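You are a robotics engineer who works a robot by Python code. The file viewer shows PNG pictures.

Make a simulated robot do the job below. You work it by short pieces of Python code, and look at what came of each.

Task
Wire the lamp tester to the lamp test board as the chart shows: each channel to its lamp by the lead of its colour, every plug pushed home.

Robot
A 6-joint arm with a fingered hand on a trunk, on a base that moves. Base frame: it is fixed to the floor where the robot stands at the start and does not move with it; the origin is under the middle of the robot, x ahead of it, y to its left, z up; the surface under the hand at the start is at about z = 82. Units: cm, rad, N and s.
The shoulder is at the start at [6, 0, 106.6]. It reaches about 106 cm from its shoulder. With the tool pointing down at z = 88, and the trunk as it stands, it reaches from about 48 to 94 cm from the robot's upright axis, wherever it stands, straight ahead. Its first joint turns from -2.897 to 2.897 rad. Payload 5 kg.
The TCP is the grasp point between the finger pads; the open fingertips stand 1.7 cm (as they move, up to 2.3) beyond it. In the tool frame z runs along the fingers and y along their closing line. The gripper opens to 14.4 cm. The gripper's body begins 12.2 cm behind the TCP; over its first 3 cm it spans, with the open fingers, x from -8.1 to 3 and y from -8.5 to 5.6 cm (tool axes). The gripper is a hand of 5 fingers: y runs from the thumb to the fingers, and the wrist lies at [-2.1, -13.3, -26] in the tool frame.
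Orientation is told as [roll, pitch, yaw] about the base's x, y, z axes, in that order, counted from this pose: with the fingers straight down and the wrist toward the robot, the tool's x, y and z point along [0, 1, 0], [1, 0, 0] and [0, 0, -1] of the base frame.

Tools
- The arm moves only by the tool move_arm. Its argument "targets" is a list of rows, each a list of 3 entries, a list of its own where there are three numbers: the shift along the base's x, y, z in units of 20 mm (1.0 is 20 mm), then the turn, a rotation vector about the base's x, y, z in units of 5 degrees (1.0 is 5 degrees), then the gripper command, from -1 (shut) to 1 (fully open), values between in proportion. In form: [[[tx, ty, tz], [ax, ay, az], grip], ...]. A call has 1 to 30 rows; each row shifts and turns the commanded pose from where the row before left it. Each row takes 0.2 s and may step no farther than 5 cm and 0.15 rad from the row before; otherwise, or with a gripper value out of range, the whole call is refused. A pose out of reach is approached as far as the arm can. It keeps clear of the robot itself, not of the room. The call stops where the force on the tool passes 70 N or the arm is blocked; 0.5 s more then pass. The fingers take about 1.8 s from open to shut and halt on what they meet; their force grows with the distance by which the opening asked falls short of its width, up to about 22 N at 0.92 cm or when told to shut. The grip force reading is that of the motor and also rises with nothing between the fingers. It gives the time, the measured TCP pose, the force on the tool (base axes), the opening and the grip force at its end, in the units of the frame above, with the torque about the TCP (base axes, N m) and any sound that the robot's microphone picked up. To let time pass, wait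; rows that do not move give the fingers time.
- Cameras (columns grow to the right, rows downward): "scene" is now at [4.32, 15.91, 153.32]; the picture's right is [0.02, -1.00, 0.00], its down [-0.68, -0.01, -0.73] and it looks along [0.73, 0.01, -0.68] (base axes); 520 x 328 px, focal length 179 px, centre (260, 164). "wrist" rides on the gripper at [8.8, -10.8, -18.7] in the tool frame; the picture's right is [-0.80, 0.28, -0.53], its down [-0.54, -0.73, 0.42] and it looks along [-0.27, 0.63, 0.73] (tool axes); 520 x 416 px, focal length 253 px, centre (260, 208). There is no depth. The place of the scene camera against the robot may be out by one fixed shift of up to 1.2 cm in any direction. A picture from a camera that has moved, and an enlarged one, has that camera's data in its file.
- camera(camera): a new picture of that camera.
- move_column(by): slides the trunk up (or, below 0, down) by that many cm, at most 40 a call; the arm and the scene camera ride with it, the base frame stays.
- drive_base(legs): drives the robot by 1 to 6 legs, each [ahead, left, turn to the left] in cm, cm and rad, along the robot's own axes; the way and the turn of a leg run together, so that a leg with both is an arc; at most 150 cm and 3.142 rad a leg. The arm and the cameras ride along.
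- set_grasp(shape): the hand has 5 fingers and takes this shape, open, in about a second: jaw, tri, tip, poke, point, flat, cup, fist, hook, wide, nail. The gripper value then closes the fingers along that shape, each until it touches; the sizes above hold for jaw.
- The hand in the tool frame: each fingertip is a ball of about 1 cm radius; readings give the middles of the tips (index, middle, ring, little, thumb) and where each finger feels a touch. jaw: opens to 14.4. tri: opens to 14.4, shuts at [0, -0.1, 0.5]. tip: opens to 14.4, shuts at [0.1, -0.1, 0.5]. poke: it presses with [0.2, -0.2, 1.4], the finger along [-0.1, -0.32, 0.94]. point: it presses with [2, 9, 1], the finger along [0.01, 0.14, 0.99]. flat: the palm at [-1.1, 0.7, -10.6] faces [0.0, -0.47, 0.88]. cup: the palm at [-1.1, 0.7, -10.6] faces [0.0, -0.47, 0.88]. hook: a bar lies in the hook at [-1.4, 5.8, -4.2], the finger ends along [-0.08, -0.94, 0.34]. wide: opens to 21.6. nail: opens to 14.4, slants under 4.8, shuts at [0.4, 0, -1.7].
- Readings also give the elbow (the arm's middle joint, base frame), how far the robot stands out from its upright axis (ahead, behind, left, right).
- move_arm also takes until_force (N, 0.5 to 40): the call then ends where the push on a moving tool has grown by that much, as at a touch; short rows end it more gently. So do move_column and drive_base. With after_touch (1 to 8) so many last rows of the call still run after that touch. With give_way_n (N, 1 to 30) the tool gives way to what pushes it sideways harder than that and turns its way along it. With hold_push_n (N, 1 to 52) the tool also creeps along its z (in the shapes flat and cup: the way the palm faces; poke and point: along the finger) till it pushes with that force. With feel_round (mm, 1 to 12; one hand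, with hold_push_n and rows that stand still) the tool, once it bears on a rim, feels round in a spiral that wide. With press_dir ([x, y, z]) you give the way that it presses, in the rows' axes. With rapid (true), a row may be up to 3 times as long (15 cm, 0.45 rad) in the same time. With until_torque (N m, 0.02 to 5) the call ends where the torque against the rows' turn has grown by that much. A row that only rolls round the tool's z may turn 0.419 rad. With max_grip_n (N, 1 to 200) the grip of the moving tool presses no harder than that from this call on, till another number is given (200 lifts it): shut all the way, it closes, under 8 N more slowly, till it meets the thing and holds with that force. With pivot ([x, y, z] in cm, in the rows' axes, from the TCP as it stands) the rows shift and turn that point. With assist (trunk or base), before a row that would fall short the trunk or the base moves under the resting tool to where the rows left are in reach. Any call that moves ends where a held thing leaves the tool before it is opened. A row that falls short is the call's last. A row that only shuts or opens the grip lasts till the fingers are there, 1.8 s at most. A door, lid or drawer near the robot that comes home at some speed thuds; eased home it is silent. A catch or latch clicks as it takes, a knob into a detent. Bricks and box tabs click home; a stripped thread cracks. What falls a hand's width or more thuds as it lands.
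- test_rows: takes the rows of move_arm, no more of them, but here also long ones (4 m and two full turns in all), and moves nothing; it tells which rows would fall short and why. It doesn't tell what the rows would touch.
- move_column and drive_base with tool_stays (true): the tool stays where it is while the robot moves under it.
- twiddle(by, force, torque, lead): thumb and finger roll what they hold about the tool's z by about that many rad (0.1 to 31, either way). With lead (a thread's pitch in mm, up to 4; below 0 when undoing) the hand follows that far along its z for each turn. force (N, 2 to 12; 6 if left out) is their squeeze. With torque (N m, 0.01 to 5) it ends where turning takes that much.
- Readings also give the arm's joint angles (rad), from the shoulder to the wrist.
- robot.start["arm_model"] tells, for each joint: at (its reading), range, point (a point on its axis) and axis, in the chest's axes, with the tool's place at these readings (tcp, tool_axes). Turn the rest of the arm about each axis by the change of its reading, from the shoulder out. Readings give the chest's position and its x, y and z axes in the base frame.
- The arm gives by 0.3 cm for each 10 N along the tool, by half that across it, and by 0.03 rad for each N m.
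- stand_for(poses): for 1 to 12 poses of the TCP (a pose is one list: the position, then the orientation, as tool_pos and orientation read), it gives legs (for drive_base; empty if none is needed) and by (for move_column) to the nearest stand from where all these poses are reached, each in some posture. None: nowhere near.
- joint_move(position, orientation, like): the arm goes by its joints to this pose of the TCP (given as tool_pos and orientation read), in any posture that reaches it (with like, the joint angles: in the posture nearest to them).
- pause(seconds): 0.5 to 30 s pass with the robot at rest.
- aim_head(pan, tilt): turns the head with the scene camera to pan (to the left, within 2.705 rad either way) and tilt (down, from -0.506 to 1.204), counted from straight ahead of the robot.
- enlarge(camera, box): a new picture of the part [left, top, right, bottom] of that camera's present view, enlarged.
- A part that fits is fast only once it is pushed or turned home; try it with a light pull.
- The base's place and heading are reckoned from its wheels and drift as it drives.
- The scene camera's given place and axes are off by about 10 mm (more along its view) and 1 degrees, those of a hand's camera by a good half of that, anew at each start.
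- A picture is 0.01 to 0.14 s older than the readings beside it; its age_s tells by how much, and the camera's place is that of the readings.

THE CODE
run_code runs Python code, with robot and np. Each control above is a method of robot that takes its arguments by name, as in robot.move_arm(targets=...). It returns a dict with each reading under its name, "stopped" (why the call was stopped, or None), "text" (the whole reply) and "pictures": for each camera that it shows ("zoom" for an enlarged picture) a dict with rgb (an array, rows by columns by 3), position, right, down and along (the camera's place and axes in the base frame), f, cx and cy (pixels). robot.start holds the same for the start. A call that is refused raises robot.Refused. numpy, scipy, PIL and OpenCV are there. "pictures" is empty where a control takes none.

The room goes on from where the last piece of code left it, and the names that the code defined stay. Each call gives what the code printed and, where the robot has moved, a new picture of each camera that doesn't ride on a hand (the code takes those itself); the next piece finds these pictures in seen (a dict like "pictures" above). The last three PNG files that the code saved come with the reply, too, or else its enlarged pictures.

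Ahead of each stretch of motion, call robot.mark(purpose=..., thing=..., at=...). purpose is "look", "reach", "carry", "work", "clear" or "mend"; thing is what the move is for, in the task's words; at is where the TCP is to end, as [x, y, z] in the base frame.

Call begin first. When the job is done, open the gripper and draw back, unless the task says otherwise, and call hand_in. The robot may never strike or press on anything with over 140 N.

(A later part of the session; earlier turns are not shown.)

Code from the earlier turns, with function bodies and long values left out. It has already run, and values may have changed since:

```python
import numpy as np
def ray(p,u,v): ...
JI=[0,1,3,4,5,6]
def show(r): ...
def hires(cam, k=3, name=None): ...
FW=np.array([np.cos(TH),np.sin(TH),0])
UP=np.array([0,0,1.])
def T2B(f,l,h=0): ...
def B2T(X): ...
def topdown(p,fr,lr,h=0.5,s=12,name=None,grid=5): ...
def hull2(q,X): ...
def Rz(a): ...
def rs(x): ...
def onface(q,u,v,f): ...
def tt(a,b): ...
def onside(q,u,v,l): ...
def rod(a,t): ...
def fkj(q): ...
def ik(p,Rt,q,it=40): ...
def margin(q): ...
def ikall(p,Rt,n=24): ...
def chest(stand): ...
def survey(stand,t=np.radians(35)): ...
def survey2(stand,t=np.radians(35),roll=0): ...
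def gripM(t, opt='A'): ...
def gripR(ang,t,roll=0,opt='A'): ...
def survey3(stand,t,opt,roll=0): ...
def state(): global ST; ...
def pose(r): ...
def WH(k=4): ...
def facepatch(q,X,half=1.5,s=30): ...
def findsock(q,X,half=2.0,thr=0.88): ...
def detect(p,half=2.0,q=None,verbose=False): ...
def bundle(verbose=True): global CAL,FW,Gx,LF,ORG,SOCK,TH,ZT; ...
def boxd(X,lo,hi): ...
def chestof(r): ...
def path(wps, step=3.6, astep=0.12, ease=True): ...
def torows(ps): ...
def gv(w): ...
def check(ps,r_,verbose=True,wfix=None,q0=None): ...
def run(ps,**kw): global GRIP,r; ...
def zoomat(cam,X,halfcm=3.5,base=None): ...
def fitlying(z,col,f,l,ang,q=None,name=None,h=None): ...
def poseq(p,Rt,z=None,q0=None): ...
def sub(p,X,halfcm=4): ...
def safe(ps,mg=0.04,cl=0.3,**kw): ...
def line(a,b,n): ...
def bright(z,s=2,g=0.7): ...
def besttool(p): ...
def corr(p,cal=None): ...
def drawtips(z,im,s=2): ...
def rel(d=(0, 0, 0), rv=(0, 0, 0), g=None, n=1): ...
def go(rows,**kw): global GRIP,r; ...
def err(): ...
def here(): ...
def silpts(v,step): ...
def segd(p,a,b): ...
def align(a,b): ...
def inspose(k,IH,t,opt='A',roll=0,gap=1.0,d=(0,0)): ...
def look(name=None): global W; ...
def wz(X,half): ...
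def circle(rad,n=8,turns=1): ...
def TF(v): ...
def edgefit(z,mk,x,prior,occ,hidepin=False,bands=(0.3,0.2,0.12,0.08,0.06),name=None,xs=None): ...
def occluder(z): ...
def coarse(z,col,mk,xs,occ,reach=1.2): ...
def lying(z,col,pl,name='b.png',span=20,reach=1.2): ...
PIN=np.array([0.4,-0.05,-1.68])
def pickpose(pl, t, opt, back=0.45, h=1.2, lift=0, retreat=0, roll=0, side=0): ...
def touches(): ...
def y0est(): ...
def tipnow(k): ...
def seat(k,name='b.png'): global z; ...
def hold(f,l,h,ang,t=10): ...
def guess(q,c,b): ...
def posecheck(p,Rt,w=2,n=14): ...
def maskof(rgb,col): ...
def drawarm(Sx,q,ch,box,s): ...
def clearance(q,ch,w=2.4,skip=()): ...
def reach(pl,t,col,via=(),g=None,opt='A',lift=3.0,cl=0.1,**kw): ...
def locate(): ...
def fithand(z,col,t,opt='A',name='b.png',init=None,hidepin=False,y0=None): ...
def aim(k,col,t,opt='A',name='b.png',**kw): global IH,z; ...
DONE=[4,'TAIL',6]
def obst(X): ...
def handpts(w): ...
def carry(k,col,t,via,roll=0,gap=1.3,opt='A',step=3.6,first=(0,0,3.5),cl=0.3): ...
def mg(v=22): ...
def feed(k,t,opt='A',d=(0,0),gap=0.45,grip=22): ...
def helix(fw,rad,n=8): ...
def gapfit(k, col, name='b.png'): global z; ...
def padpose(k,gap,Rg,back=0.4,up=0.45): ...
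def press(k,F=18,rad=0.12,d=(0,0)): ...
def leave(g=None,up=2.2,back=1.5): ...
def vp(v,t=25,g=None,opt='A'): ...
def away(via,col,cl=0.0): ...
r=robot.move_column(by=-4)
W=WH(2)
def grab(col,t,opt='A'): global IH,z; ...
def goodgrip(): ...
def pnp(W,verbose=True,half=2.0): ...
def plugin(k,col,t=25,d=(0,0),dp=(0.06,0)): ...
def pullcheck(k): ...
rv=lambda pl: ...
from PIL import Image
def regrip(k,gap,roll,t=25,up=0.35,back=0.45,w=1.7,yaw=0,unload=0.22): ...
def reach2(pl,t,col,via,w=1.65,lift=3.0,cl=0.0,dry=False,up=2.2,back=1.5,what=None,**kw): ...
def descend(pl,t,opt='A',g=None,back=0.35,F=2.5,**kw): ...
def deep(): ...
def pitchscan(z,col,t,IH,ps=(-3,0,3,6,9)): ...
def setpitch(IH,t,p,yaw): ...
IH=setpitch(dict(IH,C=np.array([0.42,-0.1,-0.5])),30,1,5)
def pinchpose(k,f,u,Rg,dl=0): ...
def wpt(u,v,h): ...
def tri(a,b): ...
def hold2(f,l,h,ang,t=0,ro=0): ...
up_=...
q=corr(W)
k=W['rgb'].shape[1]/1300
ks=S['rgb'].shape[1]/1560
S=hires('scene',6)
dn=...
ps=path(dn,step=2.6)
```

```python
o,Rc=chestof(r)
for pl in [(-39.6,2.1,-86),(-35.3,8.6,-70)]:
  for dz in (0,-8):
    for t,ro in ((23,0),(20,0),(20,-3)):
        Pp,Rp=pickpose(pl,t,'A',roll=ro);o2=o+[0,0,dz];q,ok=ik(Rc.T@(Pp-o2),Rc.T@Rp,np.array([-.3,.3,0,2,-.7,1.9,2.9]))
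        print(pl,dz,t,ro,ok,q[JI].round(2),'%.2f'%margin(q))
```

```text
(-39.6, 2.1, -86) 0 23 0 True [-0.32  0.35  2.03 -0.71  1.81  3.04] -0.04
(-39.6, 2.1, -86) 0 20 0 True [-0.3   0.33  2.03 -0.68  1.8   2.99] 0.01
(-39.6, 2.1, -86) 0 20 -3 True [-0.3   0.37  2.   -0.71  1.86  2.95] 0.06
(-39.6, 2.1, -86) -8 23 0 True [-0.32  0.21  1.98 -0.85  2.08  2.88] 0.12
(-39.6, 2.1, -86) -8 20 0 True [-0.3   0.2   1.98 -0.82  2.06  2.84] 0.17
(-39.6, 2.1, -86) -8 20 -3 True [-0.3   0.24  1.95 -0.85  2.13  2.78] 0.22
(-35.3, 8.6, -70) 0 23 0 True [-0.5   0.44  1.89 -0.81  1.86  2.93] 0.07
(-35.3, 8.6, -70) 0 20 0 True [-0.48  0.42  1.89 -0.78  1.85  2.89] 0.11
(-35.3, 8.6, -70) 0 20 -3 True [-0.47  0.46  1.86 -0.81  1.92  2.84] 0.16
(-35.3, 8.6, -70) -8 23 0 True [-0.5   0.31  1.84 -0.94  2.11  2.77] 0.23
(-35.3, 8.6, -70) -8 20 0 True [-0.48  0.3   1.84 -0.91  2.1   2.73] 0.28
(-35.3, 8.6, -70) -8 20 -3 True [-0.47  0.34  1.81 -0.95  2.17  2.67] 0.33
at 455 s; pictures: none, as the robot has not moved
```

```python
o1=(-39.6,2.1,-86);g=gv(1.6);g2=gv(2.0)
A=hold2(-38,31.3,1.9,-72,0,0)
H1=pickpose(o1,22,'A',lift=3.0+8.0)
ps=line((*pose(r),-1),A,2)+[(A[0],A[1],g),(A[0],A[1],g)]+path([(A[0],A[1],g),(A[0]+UP*3.5,A[1],g),vp((-39,18,10,-78,10,0),g=g2),(*H1,g2)])[1:]
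safe(ps,wfix=1.6,cl=0.5)
robot.mark(purpose='reach',thing='plug of the orange lead',at=pickpose(o1,22,'A')[0].tolist())
run(ps)
r=robot.move_column(by=-8);show(r);print(B2T(pose(r)[0]+pose(r)[1]@PIN),r['chest position'])
look('a.png')
o1=lying(zoomat('wrist',T2B(o1[0],o1[1],0.6),4),'orange',o1,span=25,reach=2)
```

```text
rows 15 ik True margin 0.18 maxdq 0.10 min|q6| 1.95 end [-0.32  0.17  1.95 -0.9   2.18  2.79] clear [(2.1, 'table', 'idip'), (3.7, 'table', 'mdip'), (4.1, 'table', 'mpip'), (4.5, 'table', 'rdip')]
t 459.2 pos [52.77, 23.4, 92.63] ori [0.387, 0.0, -2.93] F [0.0, -0.3, -0.3] T [0.02, -0.02, 0.01] w 1.9 gf 0.1 stop None
  table frame [-39.77   2.16  10.5 ] miss [-0.08 -0.14  0.01] [-3. -1. -6.] q [-0.314, 0.164, 0.0, 1.951, -0.906, 2.182, 2.793]
t 460.8 pos [52.74, 23.34, 84.7] ori [0.389, 0.0, -2.93] F [-0.3, -0.3, -0.4] T [-0.02, 0.02, -0.03] w 1.9 gf 0.2 stop None
[-39.77   2.38   4.28] [15.8, 15.49, 91.69]
pnp: no sockets
orange lies at [-39.34   2.21] angle -80.6 [34, 11, 34] rms 0.018
at 461 s; pictures: scene, a.png, b.png
```

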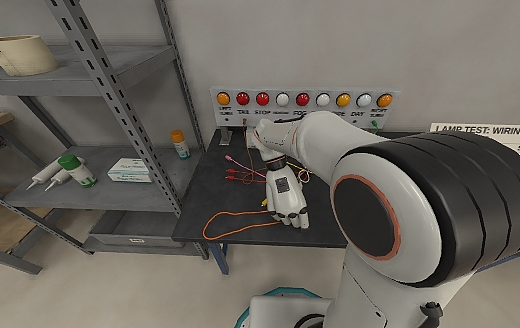

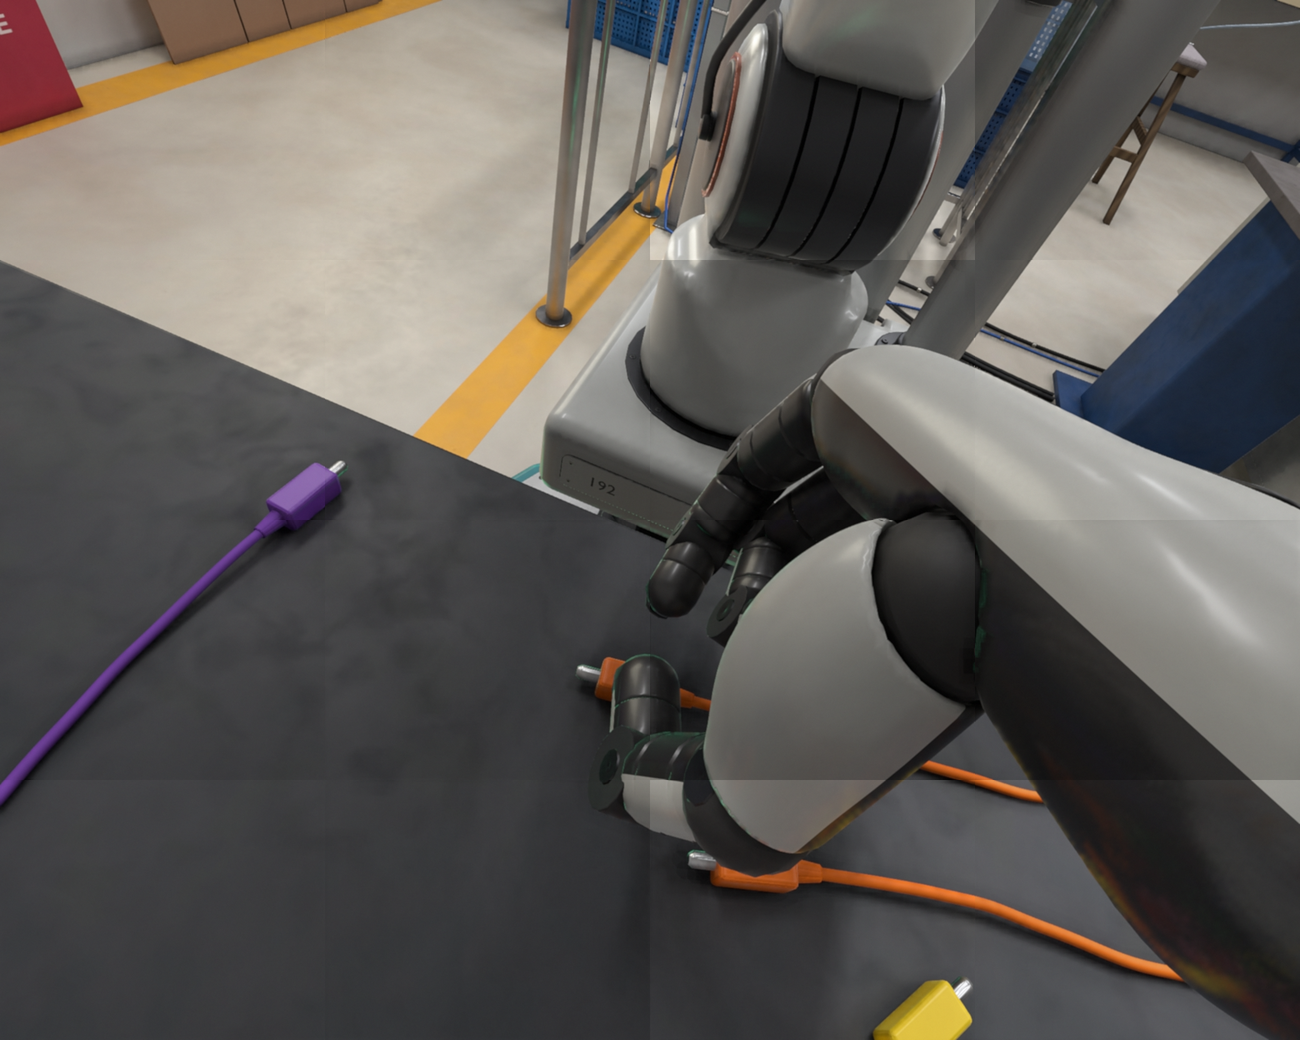

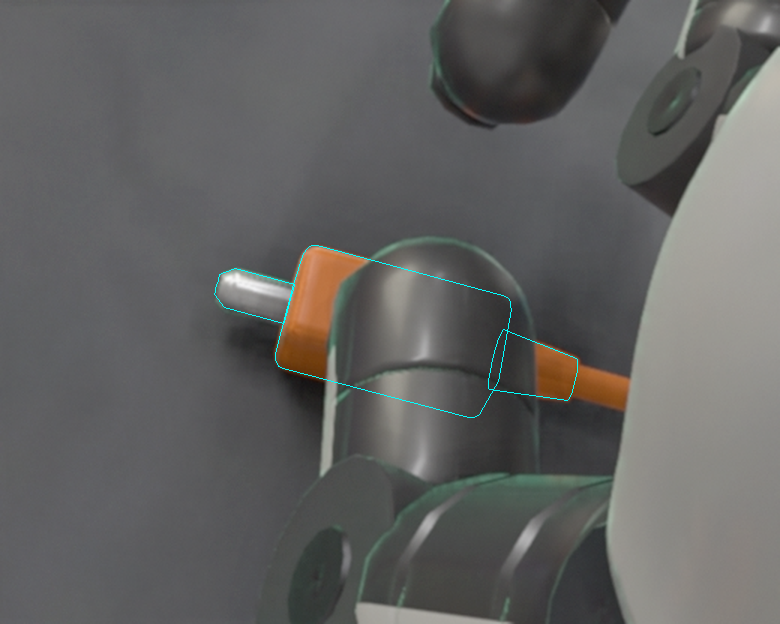

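```python
descend(o1,22,back=0.45,F=4)
if deep()<1.35:
    grab('orange',22);print(goodgrip(),r['gripper_width'],r['grasp_force'])
    for ro in (14,18,22):
        A=inspose(9,setpitch(IH,22,0.5,2),22,roll=ro,gap=-0.95);print(ro);posecheck(*A,w=1.6)
```

```text
rows 10 ik True margin 0.16 maxdq 0.04 min|q6| 2.03 end [-0.35  0.21  2.   -0.85  2.03  2.84] clear [(0.6, 'table', 'idip'), (1.4, 'table', 'rdip'), (1.4, 'table', 'rpip'), (1.5, 'table', 'mdip')]
t 463.6 pos [53.09, 23.75, 81.54] ori [0.385, -0.002, -2.828] F [-0.5, -1.0, 2.5] T [0.02, -0.02, -0.05] w 1.93 gf 0.0 stop stopped in row 10: the force on the tool changed by as much as was asked; the commanded pose now lies on the row's line, as far along as the tool got
  table frame [-39.4    2.46  -0.59] miss [0.01 0.08 0.57] [-2.  2.  1.] q [-0.349, 0.201, 0.0, 1.995, -0.869, 2.051, 2.826]
  pinch [-39.39   2.73   1.12] touches [(4, array([-38.13,   3.15,  -0.02]))] [0.36, 2.03, -1.59] [0.33, -1.97, -1.77]
t 465.2 pos [53.1, 23.76, 81.49] ori [0.385, -0.002, -2.828] F [-0.2, 0.8, -0.5] T [0.0, 0.01, -0.04] w 0.83 gf 9.6 stop None
  pinch [-39.38   2.74   1.07] tips [0.61, 1.36, -1.57] [0.31, -1.5, -1.87] touch [[0.49, 0.61, -1.61], None, None, None, [0.41, -0.57, -1.85]] ['mean force: [0.14, -0.28, 0.81]']
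  touches [(0, array([-40.01,   2.52,   1.04])), (4, array([-38.87,   2.88,   1.23]))]
in hand: centre [ 0.54  0.01 -1.04] tip [ 2.69 -0.15 -0.17] roll,pitch,yaw [2.5 0.1 3.9] [48, 27, 36] rms 0.020
True 0.83 9.6
14
    [ 0.22  0.48  1.43 -0.74  1.04  1.52] margin 1.14 [(0.2, 'plug', 'tip'), (0.7, 'plug', 'tmid'), (0.9, 'tester', 'itip')]
    [ 0.22  0.48  1.43  2.95 -1.04 -1.06] margin -0.09 [(0.2, 'plug', 'tip'), (0.7, 'plug', 'tmid'), (0.9, 'tester', 'itip')]
18
    [ 0.25  0.49  1.4  -0.64  1.05  1.45] margin 1.16 [(0.5, 'plug', 'tip'), (0.9, 'plug', 'tmid'), (0.9, 'tester', 'itip')]
    [ 0.25  0.49  1.4   3.06 -1.05 -1.13] margin -0.20 [(0.5, 'plug', 'tip'), (0.9, 'plug', 'tmid'), (0.9, 'tester', 'itip')]
22
    [ 0.28  0.5   1.38 -0.55  1.07  1.37] margin 1.19 [(0.8, 'plug', 'tip'), (0.9, 'tester', 'itip'), (0.9, 'tester', 'tip')]
    [ 0.28  0.5   1.38 -3.12 -1.07 -1.2 ] margin -0.26 [(0.8, 'plug', 'tip'), (0.9, 'tester', 'itip'), (0.9, 'tester', 'tip')]
at 465 s; pictures: scene, b.png
```

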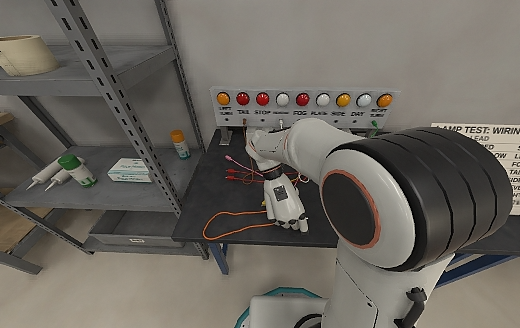

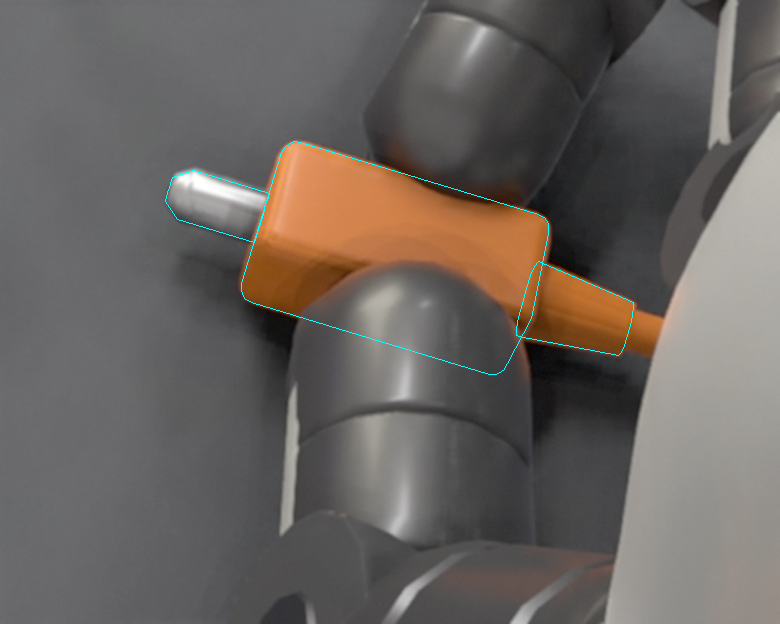

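```python
via=[(-38.5,-5,11,-68,18,3),(-33,-13,16,-45,18,8),(-22,-17,16,-20,20,13),(-11.5,-18.5,11,-4,22,17)]
carry(9,'orange',22,via,roll=18,gap=1.3,first=(0,-1,3.5),cl=0.2)
```

```text
rows 19 ik True margin 0.17 maxdq 0.15 min|q6| 1.05 end [ 0.25  0.44  1.47 -0.66  1.06  1.48] clear [(0.9, 'plug', 'tip'), (1.1, 'table', 'idip'), (1.6, 'plug', 'tmid'), (1.9, 'table', 'rpip')]
  at home: closed [(0.5, 'plug', 'tip'), (0.7, 'lamp', 'cam')] open [(0.5, 'plug', 'tip'), (0.7, 'lamp', 'cam')] margin 1.19
t 470.3 pos [91.63, 6.42, 85.34] ori [0.357, 0.317, -1.49] F [-0.4, 0.7, -1.2] T [0.01, 0.0, 0.01] w 0.77 gf 10.2 stop None
  table frame [ -3.82 -20.34   3.21] miss [-0.1   0.06  0.03] [3. 4. 7.] q [0.251, 0.445, 0.0, 1.463, -0.658, 1.068, 1.459]
  touch [[0.42, 0.54, -1.62], None, None, None, [0.25, -0.71, -1.64]]
pnp ['SIDE', 'DAY'] shift [ 0.08 -0.13  0.08] rot [ 0.5 -0.  -0.8] rms 0.15
in hand: centre [ 0.53 -0.02 -1.  ] tip [ 2.68 -0.15 -0.14] roll,pitch,yaw [ 1.  -0.2  3.2] [49, 27, 35] rms 0.012
pin tip from socket (f,l,h) [-1.23 -0.04  0.07] axis yaw -0.4 pitch -0.3
at 470 s; pictures: scene, a.png, b.png
```

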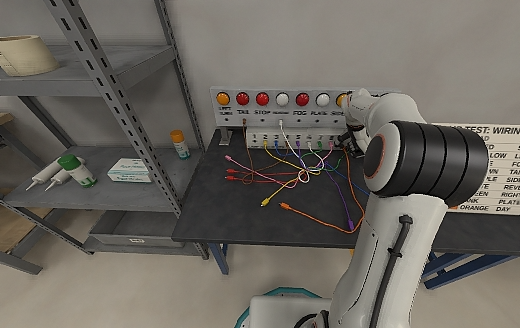

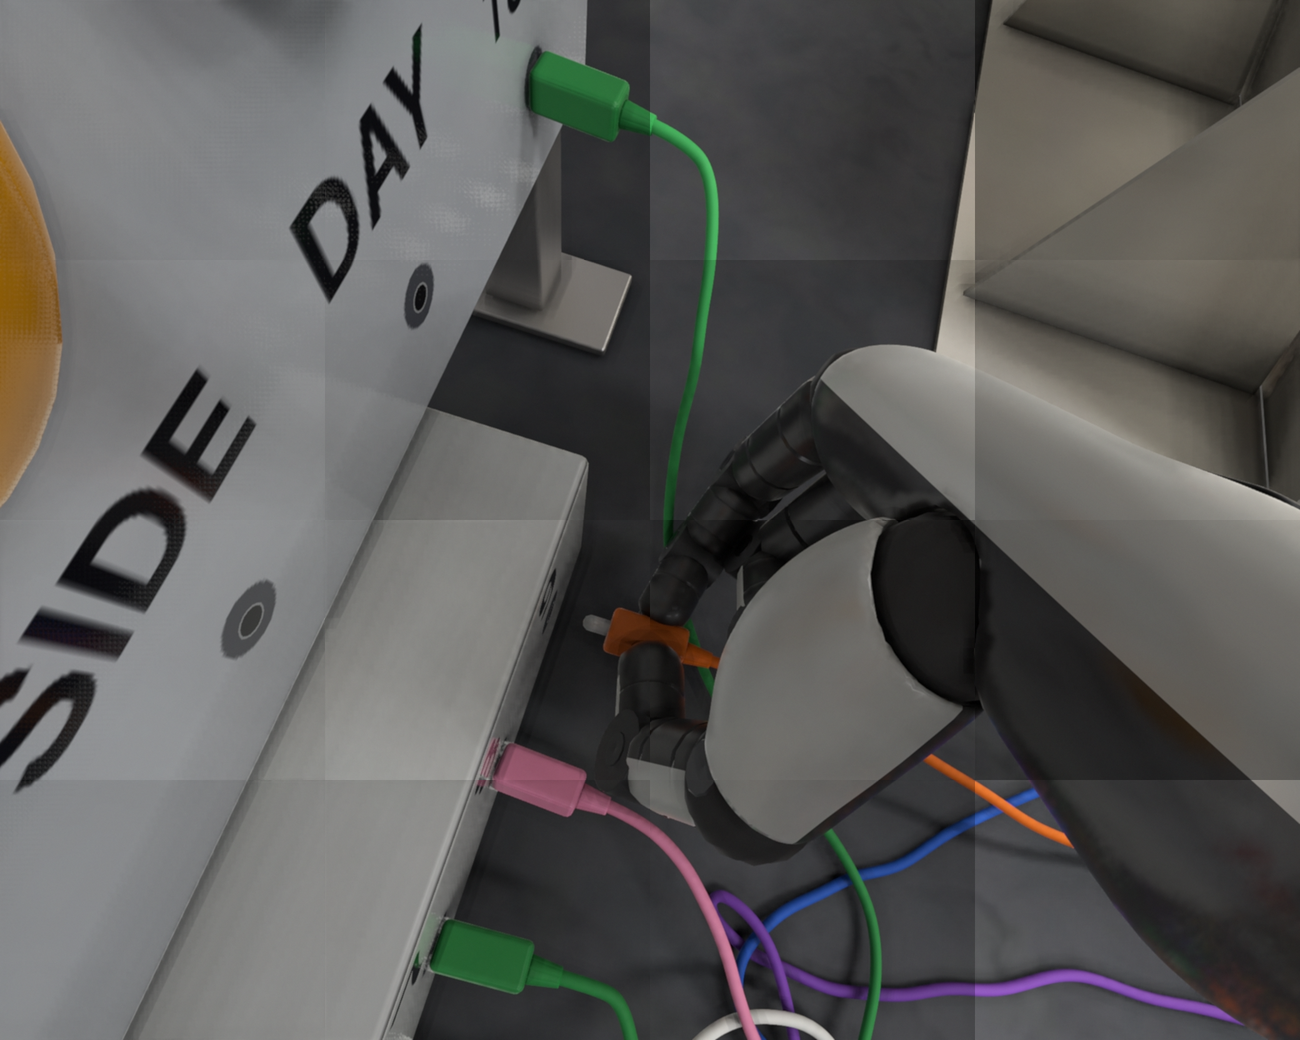

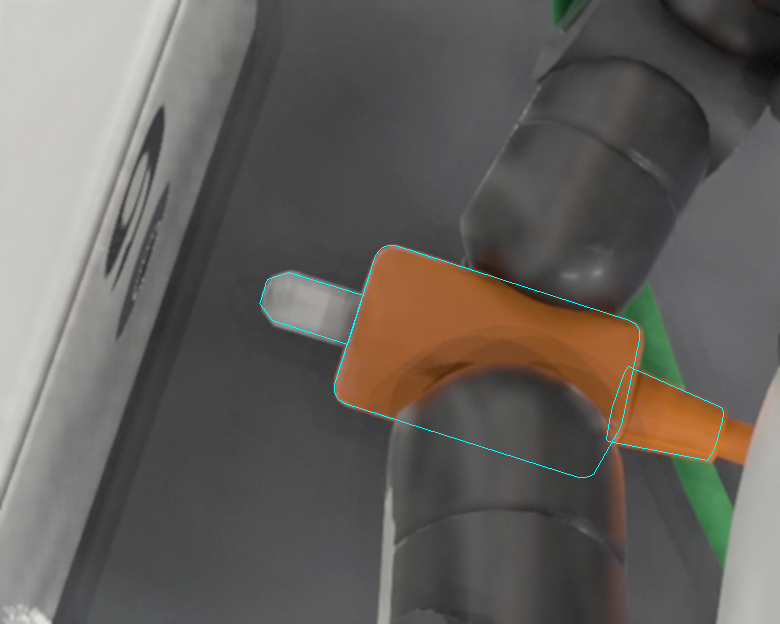

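```python
plugin(9,'orange',22,dp=(0.06,-0.08))
S=hires('scene',6);topdown(S,(-50,8),(-45,45),s=14,name='s.png')
```

```text
t 472.9 pos [93.3, 6.59, 85.14] ori [0.366, 0.318, -1.483] F [-1.7, -1.1, -1.1] T [0.0, -0.04, -0.07] w 0.63 gf 19.0 stop stopped in row 10: the force on the tool changed by as much as was asked; the commanded pose now lies on the row's line, as far along as the tool got
  pinch [ -2.4  -20.89   4.65] tips [0.49, 1.4, -1.56] [0.31, -1.47, -1.75] touch [[0.26, 0.63, -1.35], None, None, None, [0.22, -0.56, -1.36]] []
  tip at [ 0.37 -0.   -0.15] F [-1.84 -0.84 -1.1 ]
t 475.8 pos [93.97, 6.65, 85.19] ori [0.367, 0.32, -1.489] F [-14.7, -4.5, 2.1] T [0.04, -0.13, -0.09] w 0.65 gf 21.1 stop None
  pinch [ -1.74 -20.93   4.7 ] tips [0.39, 1.43, -1.59] [-0.12, -1.39, -1.94] touch [[-0.01, 0.74, -1.04], None, None, None, [-0.31, -0.58, -1.31]] ['mean force: [-15.23, -3.49, 1.15]']
  tip at [ 1.04 -0.06 -0.1 ] F [-15.2   -2.29   2.1 ] no snap
pnp ['SIDE', 'DAY'] shift [ 0.07 -0.1   0.12] rot [-0.5 -0.2  1.7] rms 0.43
  gap 0.36 roll,pitch,yaw [1.4 0.1 2.1] [46, 27, 0] rms 0.009
at 476 s; pictures: scene, b.png, s.png
```

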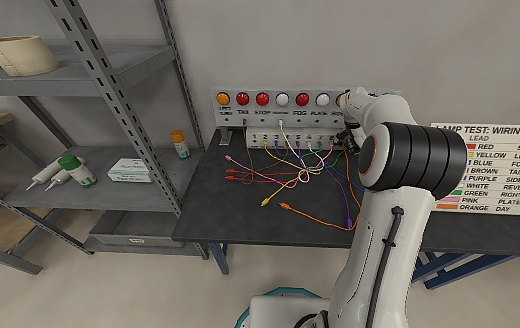

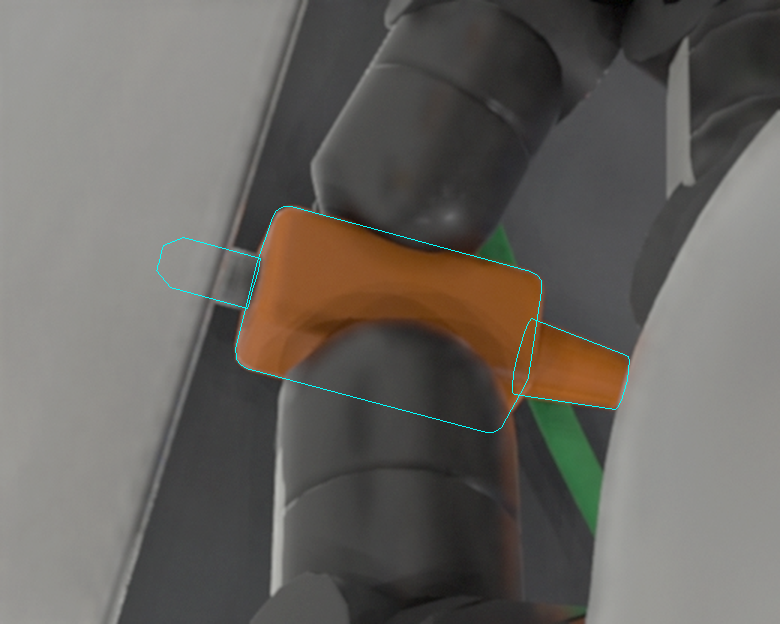

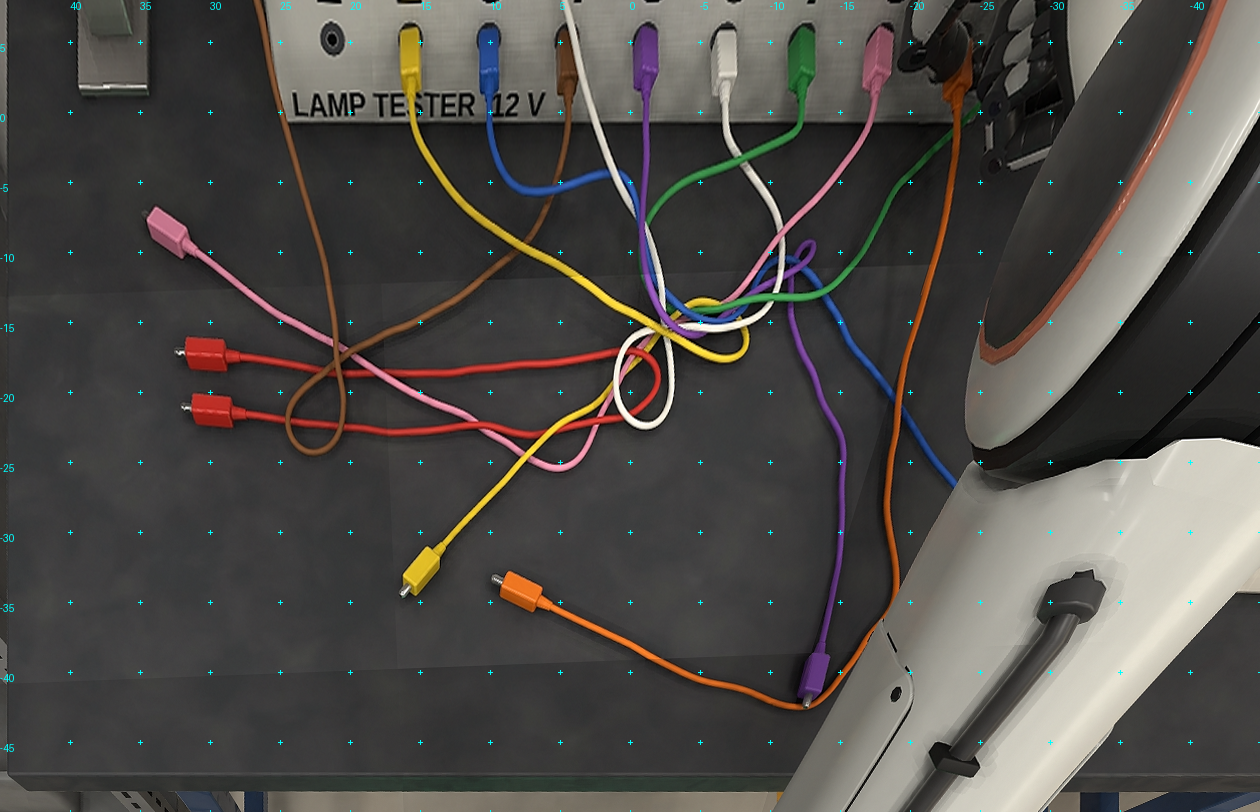

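```python
rows=regrip(9,0.36,20,t=24,up=0.12,back=0.5,w=1.5)
robot.mark(purpose='mend',thing='orange plug in channel 9, gripped deeper',at=padpose(9,0.36,gripR(0,np.radians(24),np.radians(20)),up=0.12).tolist())
go(rows)
go(rel(g=-1,n=2),max_grip_n=mg(22));print(touches(),r['grasp_force'])
```

```text
open [(0.2, 'plug', 'tip'), (0.8, 'plug', 'tmid'), (1.6, 'tester', 'imid')]
   shut [(0.3, 'plug', 'tip'), (1.1, 'plug', 'tmid'), (1.6, 'tester', 'imid')]
   home [(0.3, 'plug', 'tip'), (1.1, 'plug', 'tmid'), (1.2, 'tester', 'imid')]
t 477.9 pos [93.59, 6.86, 84.77] ori [0.414, 0.347, -1.419] F [0.3, -0.9, 0.9] T [0.02, -0.02, 0.0] w 1.6 gf 0.0 stop None
  pinch [ -2.13 -20.73   4.26] tips [0.36, 1.85, -1.59] [0.34, -2.0, -1.76] touch None []
t 479.4 pos [93.63, 6.87, 84.75] ori [0.412, 0.348, -1.422] F [0.4, -0.2, 0.4] T [-0.02, 0.0, 0.0] w 0.71 gf 21.9 stop None
  pinch [ -2.08 -20.72   4.24] tips [0.46, 1.31, -1.66] [0.26, -1.48, -1.93] touch [[0.46, 0.56, -1.63], None, None, None, [0.3, -0.71, -1.78]] ['mean force: [-0.08, 0.04, 0.35]']
[(0, array([ -2.01, -21.29,   4.01])), (4, array([ -2.22, -20.12,   4.51]))] 21.9
at 479 s; pictures: scene
```

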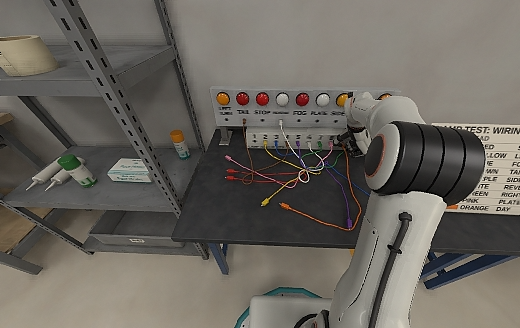

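```python
robot.mark(purpose='work',thing='orange plug home in channel 9',at=(pose(r)[0]+FW*0.5).tolist())
s=press(9,19,rad=0.08)
if s: pullcheck(9);DONE.append(9)
x,_=gapfit(9,'orange')
zs=zoomat('scene',T2B(-40,-12,0.6),8);Image.fromarray(zs['rgb']).resize((1040,656),Image.LANCZOS).save('a.png')
```

```text
t 482.5 pos [94.06, 6.82, 84.63] ori [0.415, 0.35, -1.427] F [-18.4, -2.7, 0.4] T [0.07, -0.25, -0.12] w 0.79 gf 22.0 stop None
  pinch [ -1.67 -20.84   4.12] tips [0.46, 1.31, -1.66] [0.0, -1.4, -2.04] touch [[0.41, 0.54, -1.67], None, None, None, [0.04, -0.57, -1.9]] ['mean force: [-17.91, -2.99, 0.73]']
  tip at [ 1.12  0.18 -0.55] F [-18.6    0.03   0.4 ] no snap
pnp ['SIDE', 'DAY'] shift [ 0.03 -0.06  0.13] rot [-0.  -0.3 -0. ] rms 0.11
  gap 0.29 roll,pitch,yaw [2.5 1.6 2.1] [36, 12, 0] rms 0.018
at 483 s; pictures: scene, b.png, a.png
```

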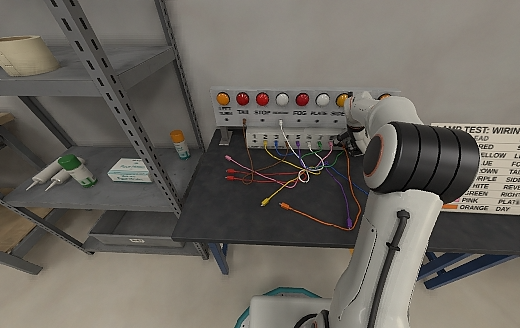

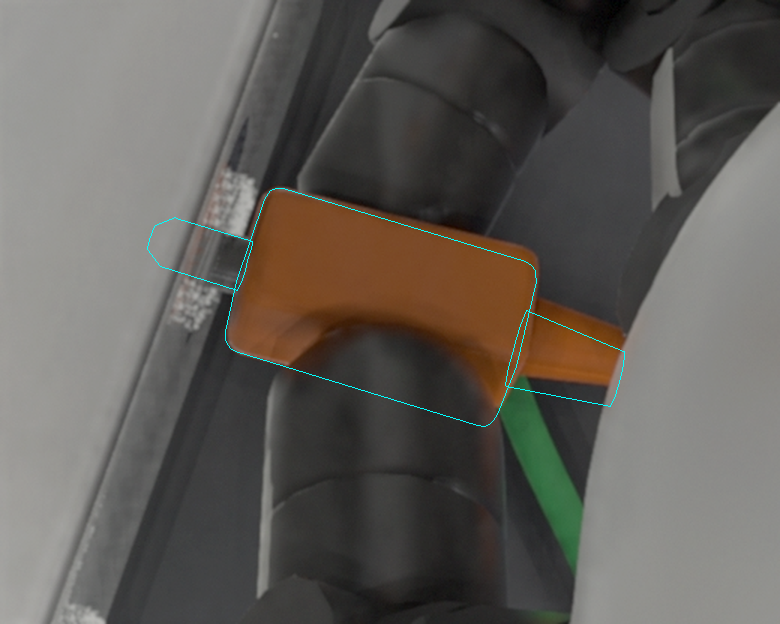

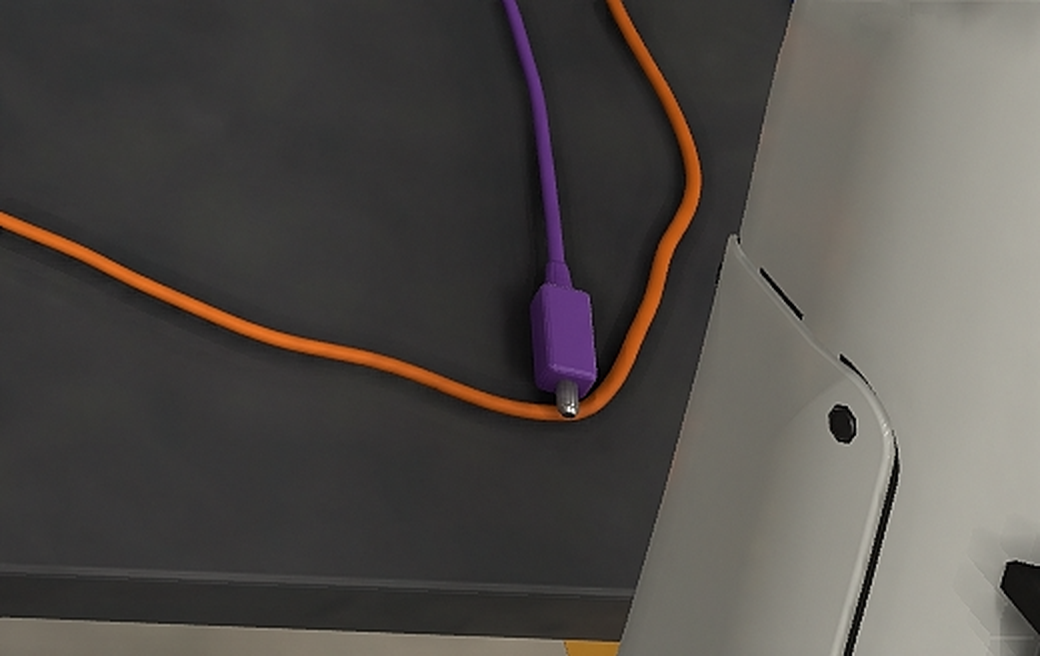

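```python
s=press(9,20,rad=0.1,d=(0.22,0.1))
if s: pullcheck(9);DONE.append(9)
x,_=gapfit(9,'orange')
```

```text
t 485.3 pos [94.27, 6.95, 84.81] ori [0.412, 0.35, -1.43] F [-20.1, -4.5, -1.3] T [0.09, -0.27, -0.22] w 0.79 gf 22.1 stop None
  pinch [ -1.44 -20.74   4.3 ] tips [0.38, 1.36, -1.55] [0.0, -1.4, -2.04] touch [[0.3, 0.69, -1.59], None, None, None, [-0.01, -0.62, -1.89]] ['mean force: [-19.41, -4.92, -1.12]', 'heard: snap']
  tip at [ 1.35  0.27 -0.38] F [-20.54  -1.5   -1.3 ] SNAP
t 486.5 pos [93.88, 7.05, 84.84] ori [0.412, 0.348, -1.42] F [6.4, -1.3, -0.7] T [0.01, 0.12, 0.03] w 0.69 gf 22.0 stop None
  pinch [ -1.81 -20.58   4.33] tips [0.38, 1.36, -1.55] [0.3, -1.36, -1.89] touch [[0.54, 0.71, -1.6], None, None, None, [0.13, -0.54, -1.86]] ['mean force: [-0.25, -2.3, -0.18]']
  pull [ 6.14 -2.23 -0.7 ] moved [-0.37  0.16  0.03]
pnp ['SIDE', 'DAY'] shift [ 0.15 -0.1   0.01] rot [0.  0.2 0.4] rms 0.15
  gap 0.09 roll,pitch,yaw [ 9.   2.  -1.6] [42, 32, 0] rms 0.007
at 487 s; pictures: scene, b.png
```

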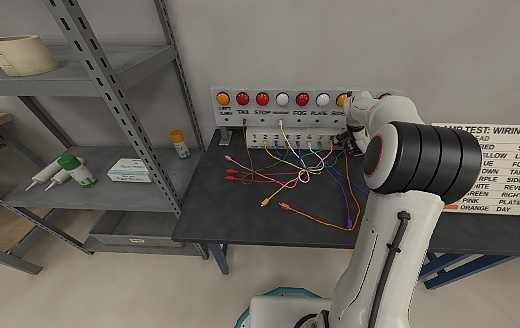

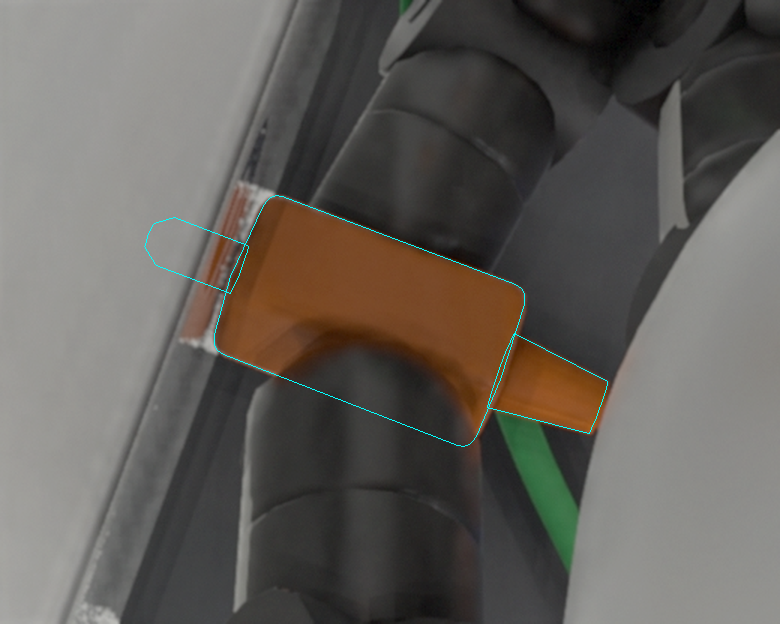

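```python
print(DONE)
p1=(-40,-13.2,170)
via=[(-11,-19,12,10,18,17),(-18,-16,14,50,6,18),(-26,-13,14,100,8,16),(-35,-12.5,9.5,145,17,8)]
reach2(p1,23,'purple',via,roll=4)
p1=lying(zoomat('wrist',T2B(p1[0],p1[1],0.6),4),'purple',p1,span=25,reach=2)
topdown(W,(-47,-30),(-24,-2),s=50,name='td.png')
```

```text
[4, 'TAIL', 6, 7, 'RIGHT', 8, 3, 'REVERSE', 2, 5, 9]
rows 29 ik True margin 0.44 maxdq 0.19 min|q6| 0.97 end [ 0.58  0.22  1.86 -0.26  1.99 -2.57] clear [(0.1, 'plug', 'itip'), (0.1, 'plug', 'tip'), (0.4, 'plug', 'tmid'), (0.4, 'plug', 'ttip')]
t 494.2 pos [54.88, 8.21, 84.58] ori [0.408, 0.066, 1.542] F [-0.5, -0.1, 0.3] T [-0.03, -0.01, -0.04] w 1.95 gf 0.0 stop None
  table frame [-39.91 -13.17   2.45] miss [-0.08  0.11 -0.05] [ 4.  6. -2.] q [0.579, 0.23, 0.0, 1.855, -0.26, 1.995, -2.569]
pnp: no sockets
purple lies at [-40.02 -13.36] angle 163.1 [44, 7, 29] rms 0.026
at 494 s; pictures: scene, a.png, b.png, td.png
```

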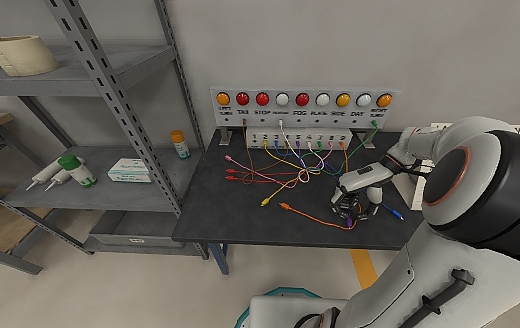

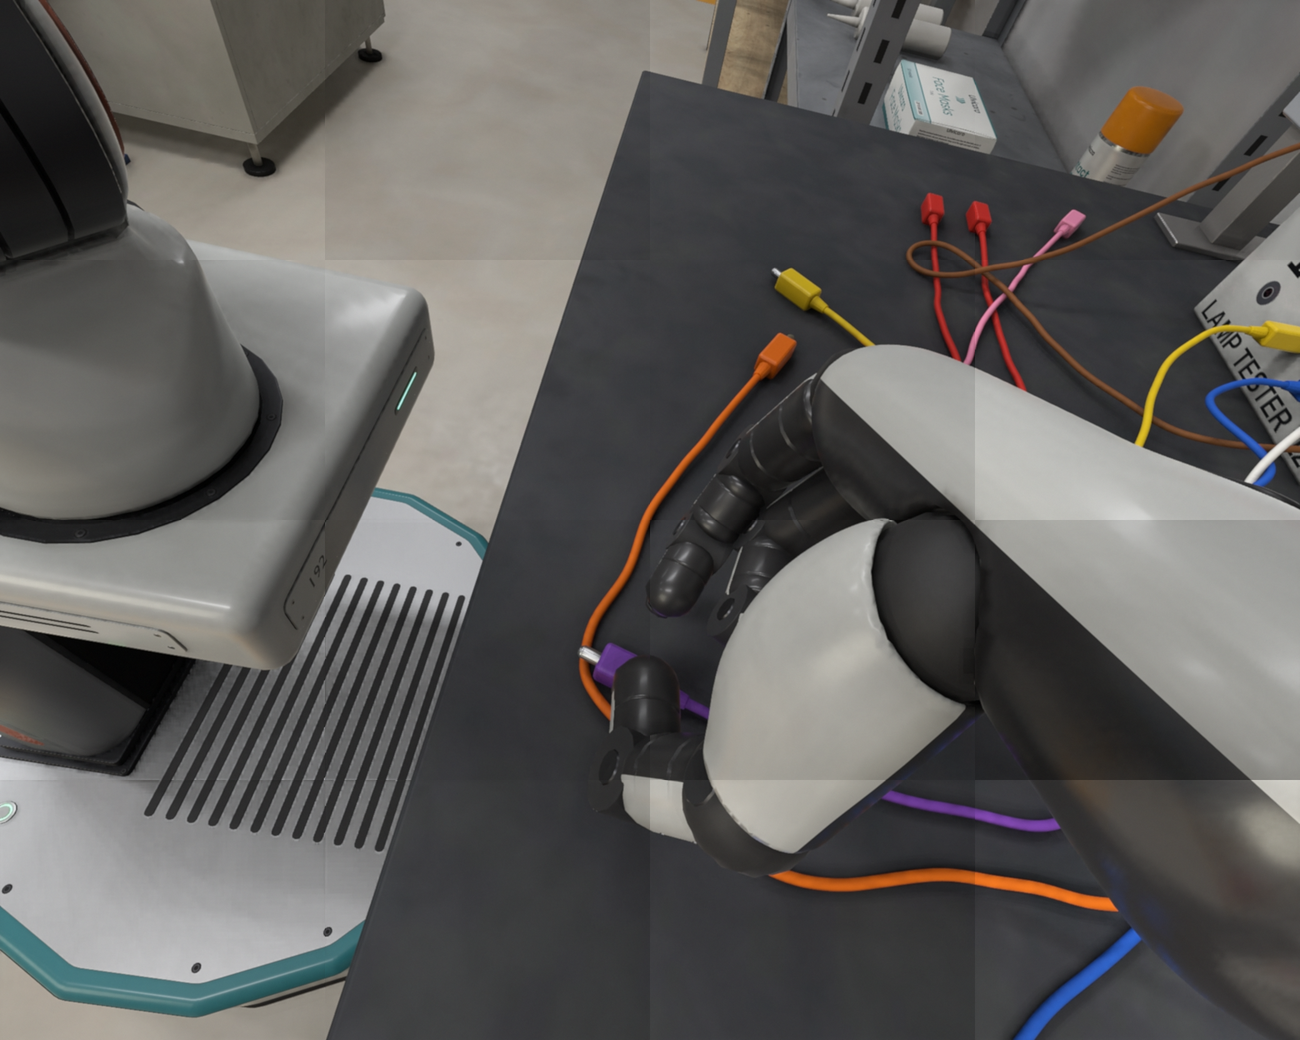

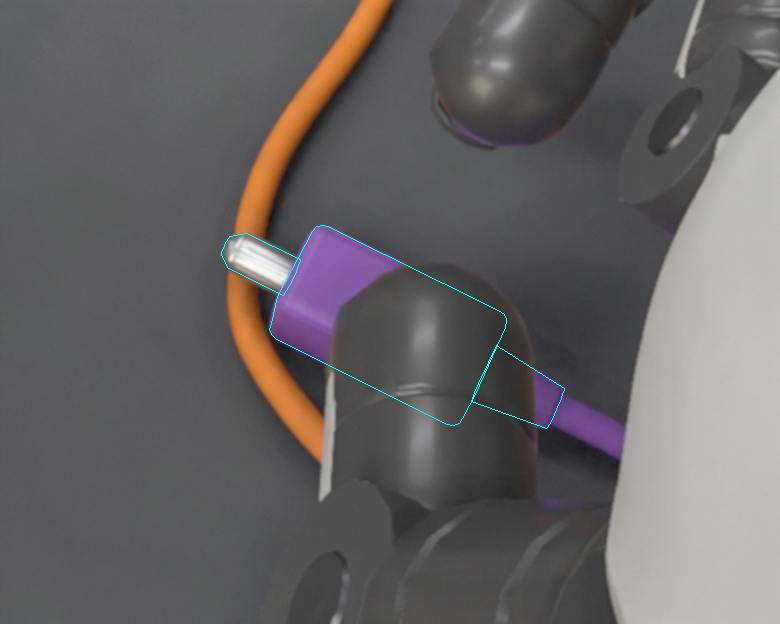

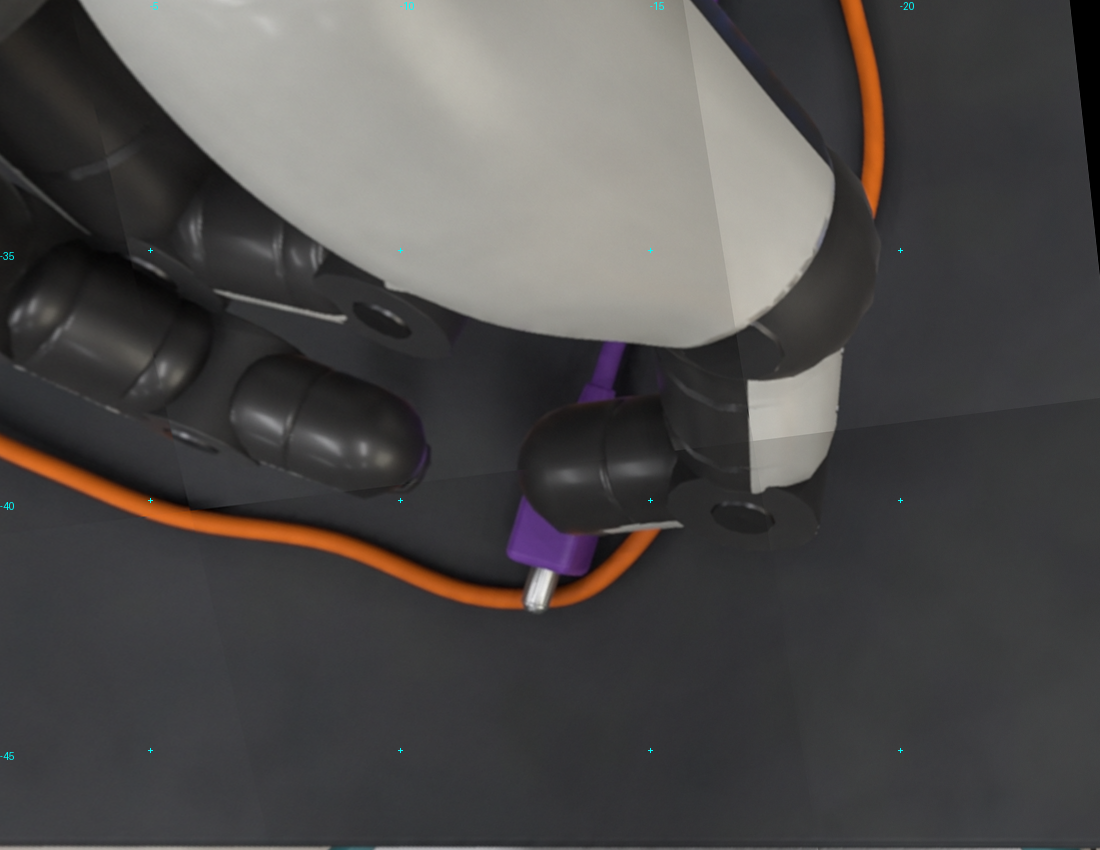

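```python
descend(p1,22,back=0.6,F=3.5,roll=4,g=gv(1.7))
z=zoomat('wrist',pose(r)[0],3.5);bright(z,1.5).save('a.png')
if deep()<1.65:
    grab('purple',22);print(goodgrip(),r['gripper_width'],r['grasp_force'])
```

```text
rows 10 ik True margin 0.44 maxdq 0.06 min|q6| 1.82 end [ 0.62  0.24  1.92 -0.13  1.82 -2.47] clear [(0.3, 'table', 'idip'), (1.2, 'table', 'rpip'), (1.4, 'table', 'rdip'), (1.5, 'table', 'mdip')]
t 496.9 pos [55.17, 7.81, 81.6] ori [0.383, 0.075, 1.427] F [-0.3, 0.3, 0.2] T [-0.01, 0.03, -0.02] w 1.86 gf 0.0 stop stopped in row 9: the force on the tool changed by as much as was asked; the commanded pose now lies on the row's line, as far along as the tool got
  table frame [-39.68 -13.61  -0.53] miss [ 0.04 -0.07  0.63] [-5. -0.  4.] q [0.62, 0.236, 0.0, 1.916, -0.143, 1.841, -2.471]
  pinch [-39.41 -13.61   1.18] touches [] [0.32, 1.97, -1.57] [0.31, -1.97, -1.75]
t 498.6 pos [55.17, 7.82, 81.62] ori [0.383, 0.075, 1.427] F [1.0, 0.0, 1.0] T [0.01, -0.01, -0.02] w 0.67 gf 21.1 stop None
  pinch [-39.41 -13.6    1.2 ] tips [0.42, 1.32, -1.52] [0.25, -1.52, -1.82] touch [[0.24, 0.55, -1.16], None, None, None, [0.11, -0.73, -1.42]] ['mean force: [0.03, -0.17, 0.33]']
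  touches [(0, array([-39.3 , -13.05,   0.61])), (4, array([-39.45, -14.32,   0.9 ]))]
in hand: centre [ 0.74 -0.06 -0.85] tip [ 2.86 -0.11  0.09] roll,pitch,yaw [0.7 1.8 1.3] [52, 23, 33] rms 0.020
True 0.67 21.1
at 499 s; pictures: scene, a.png, b.png
```

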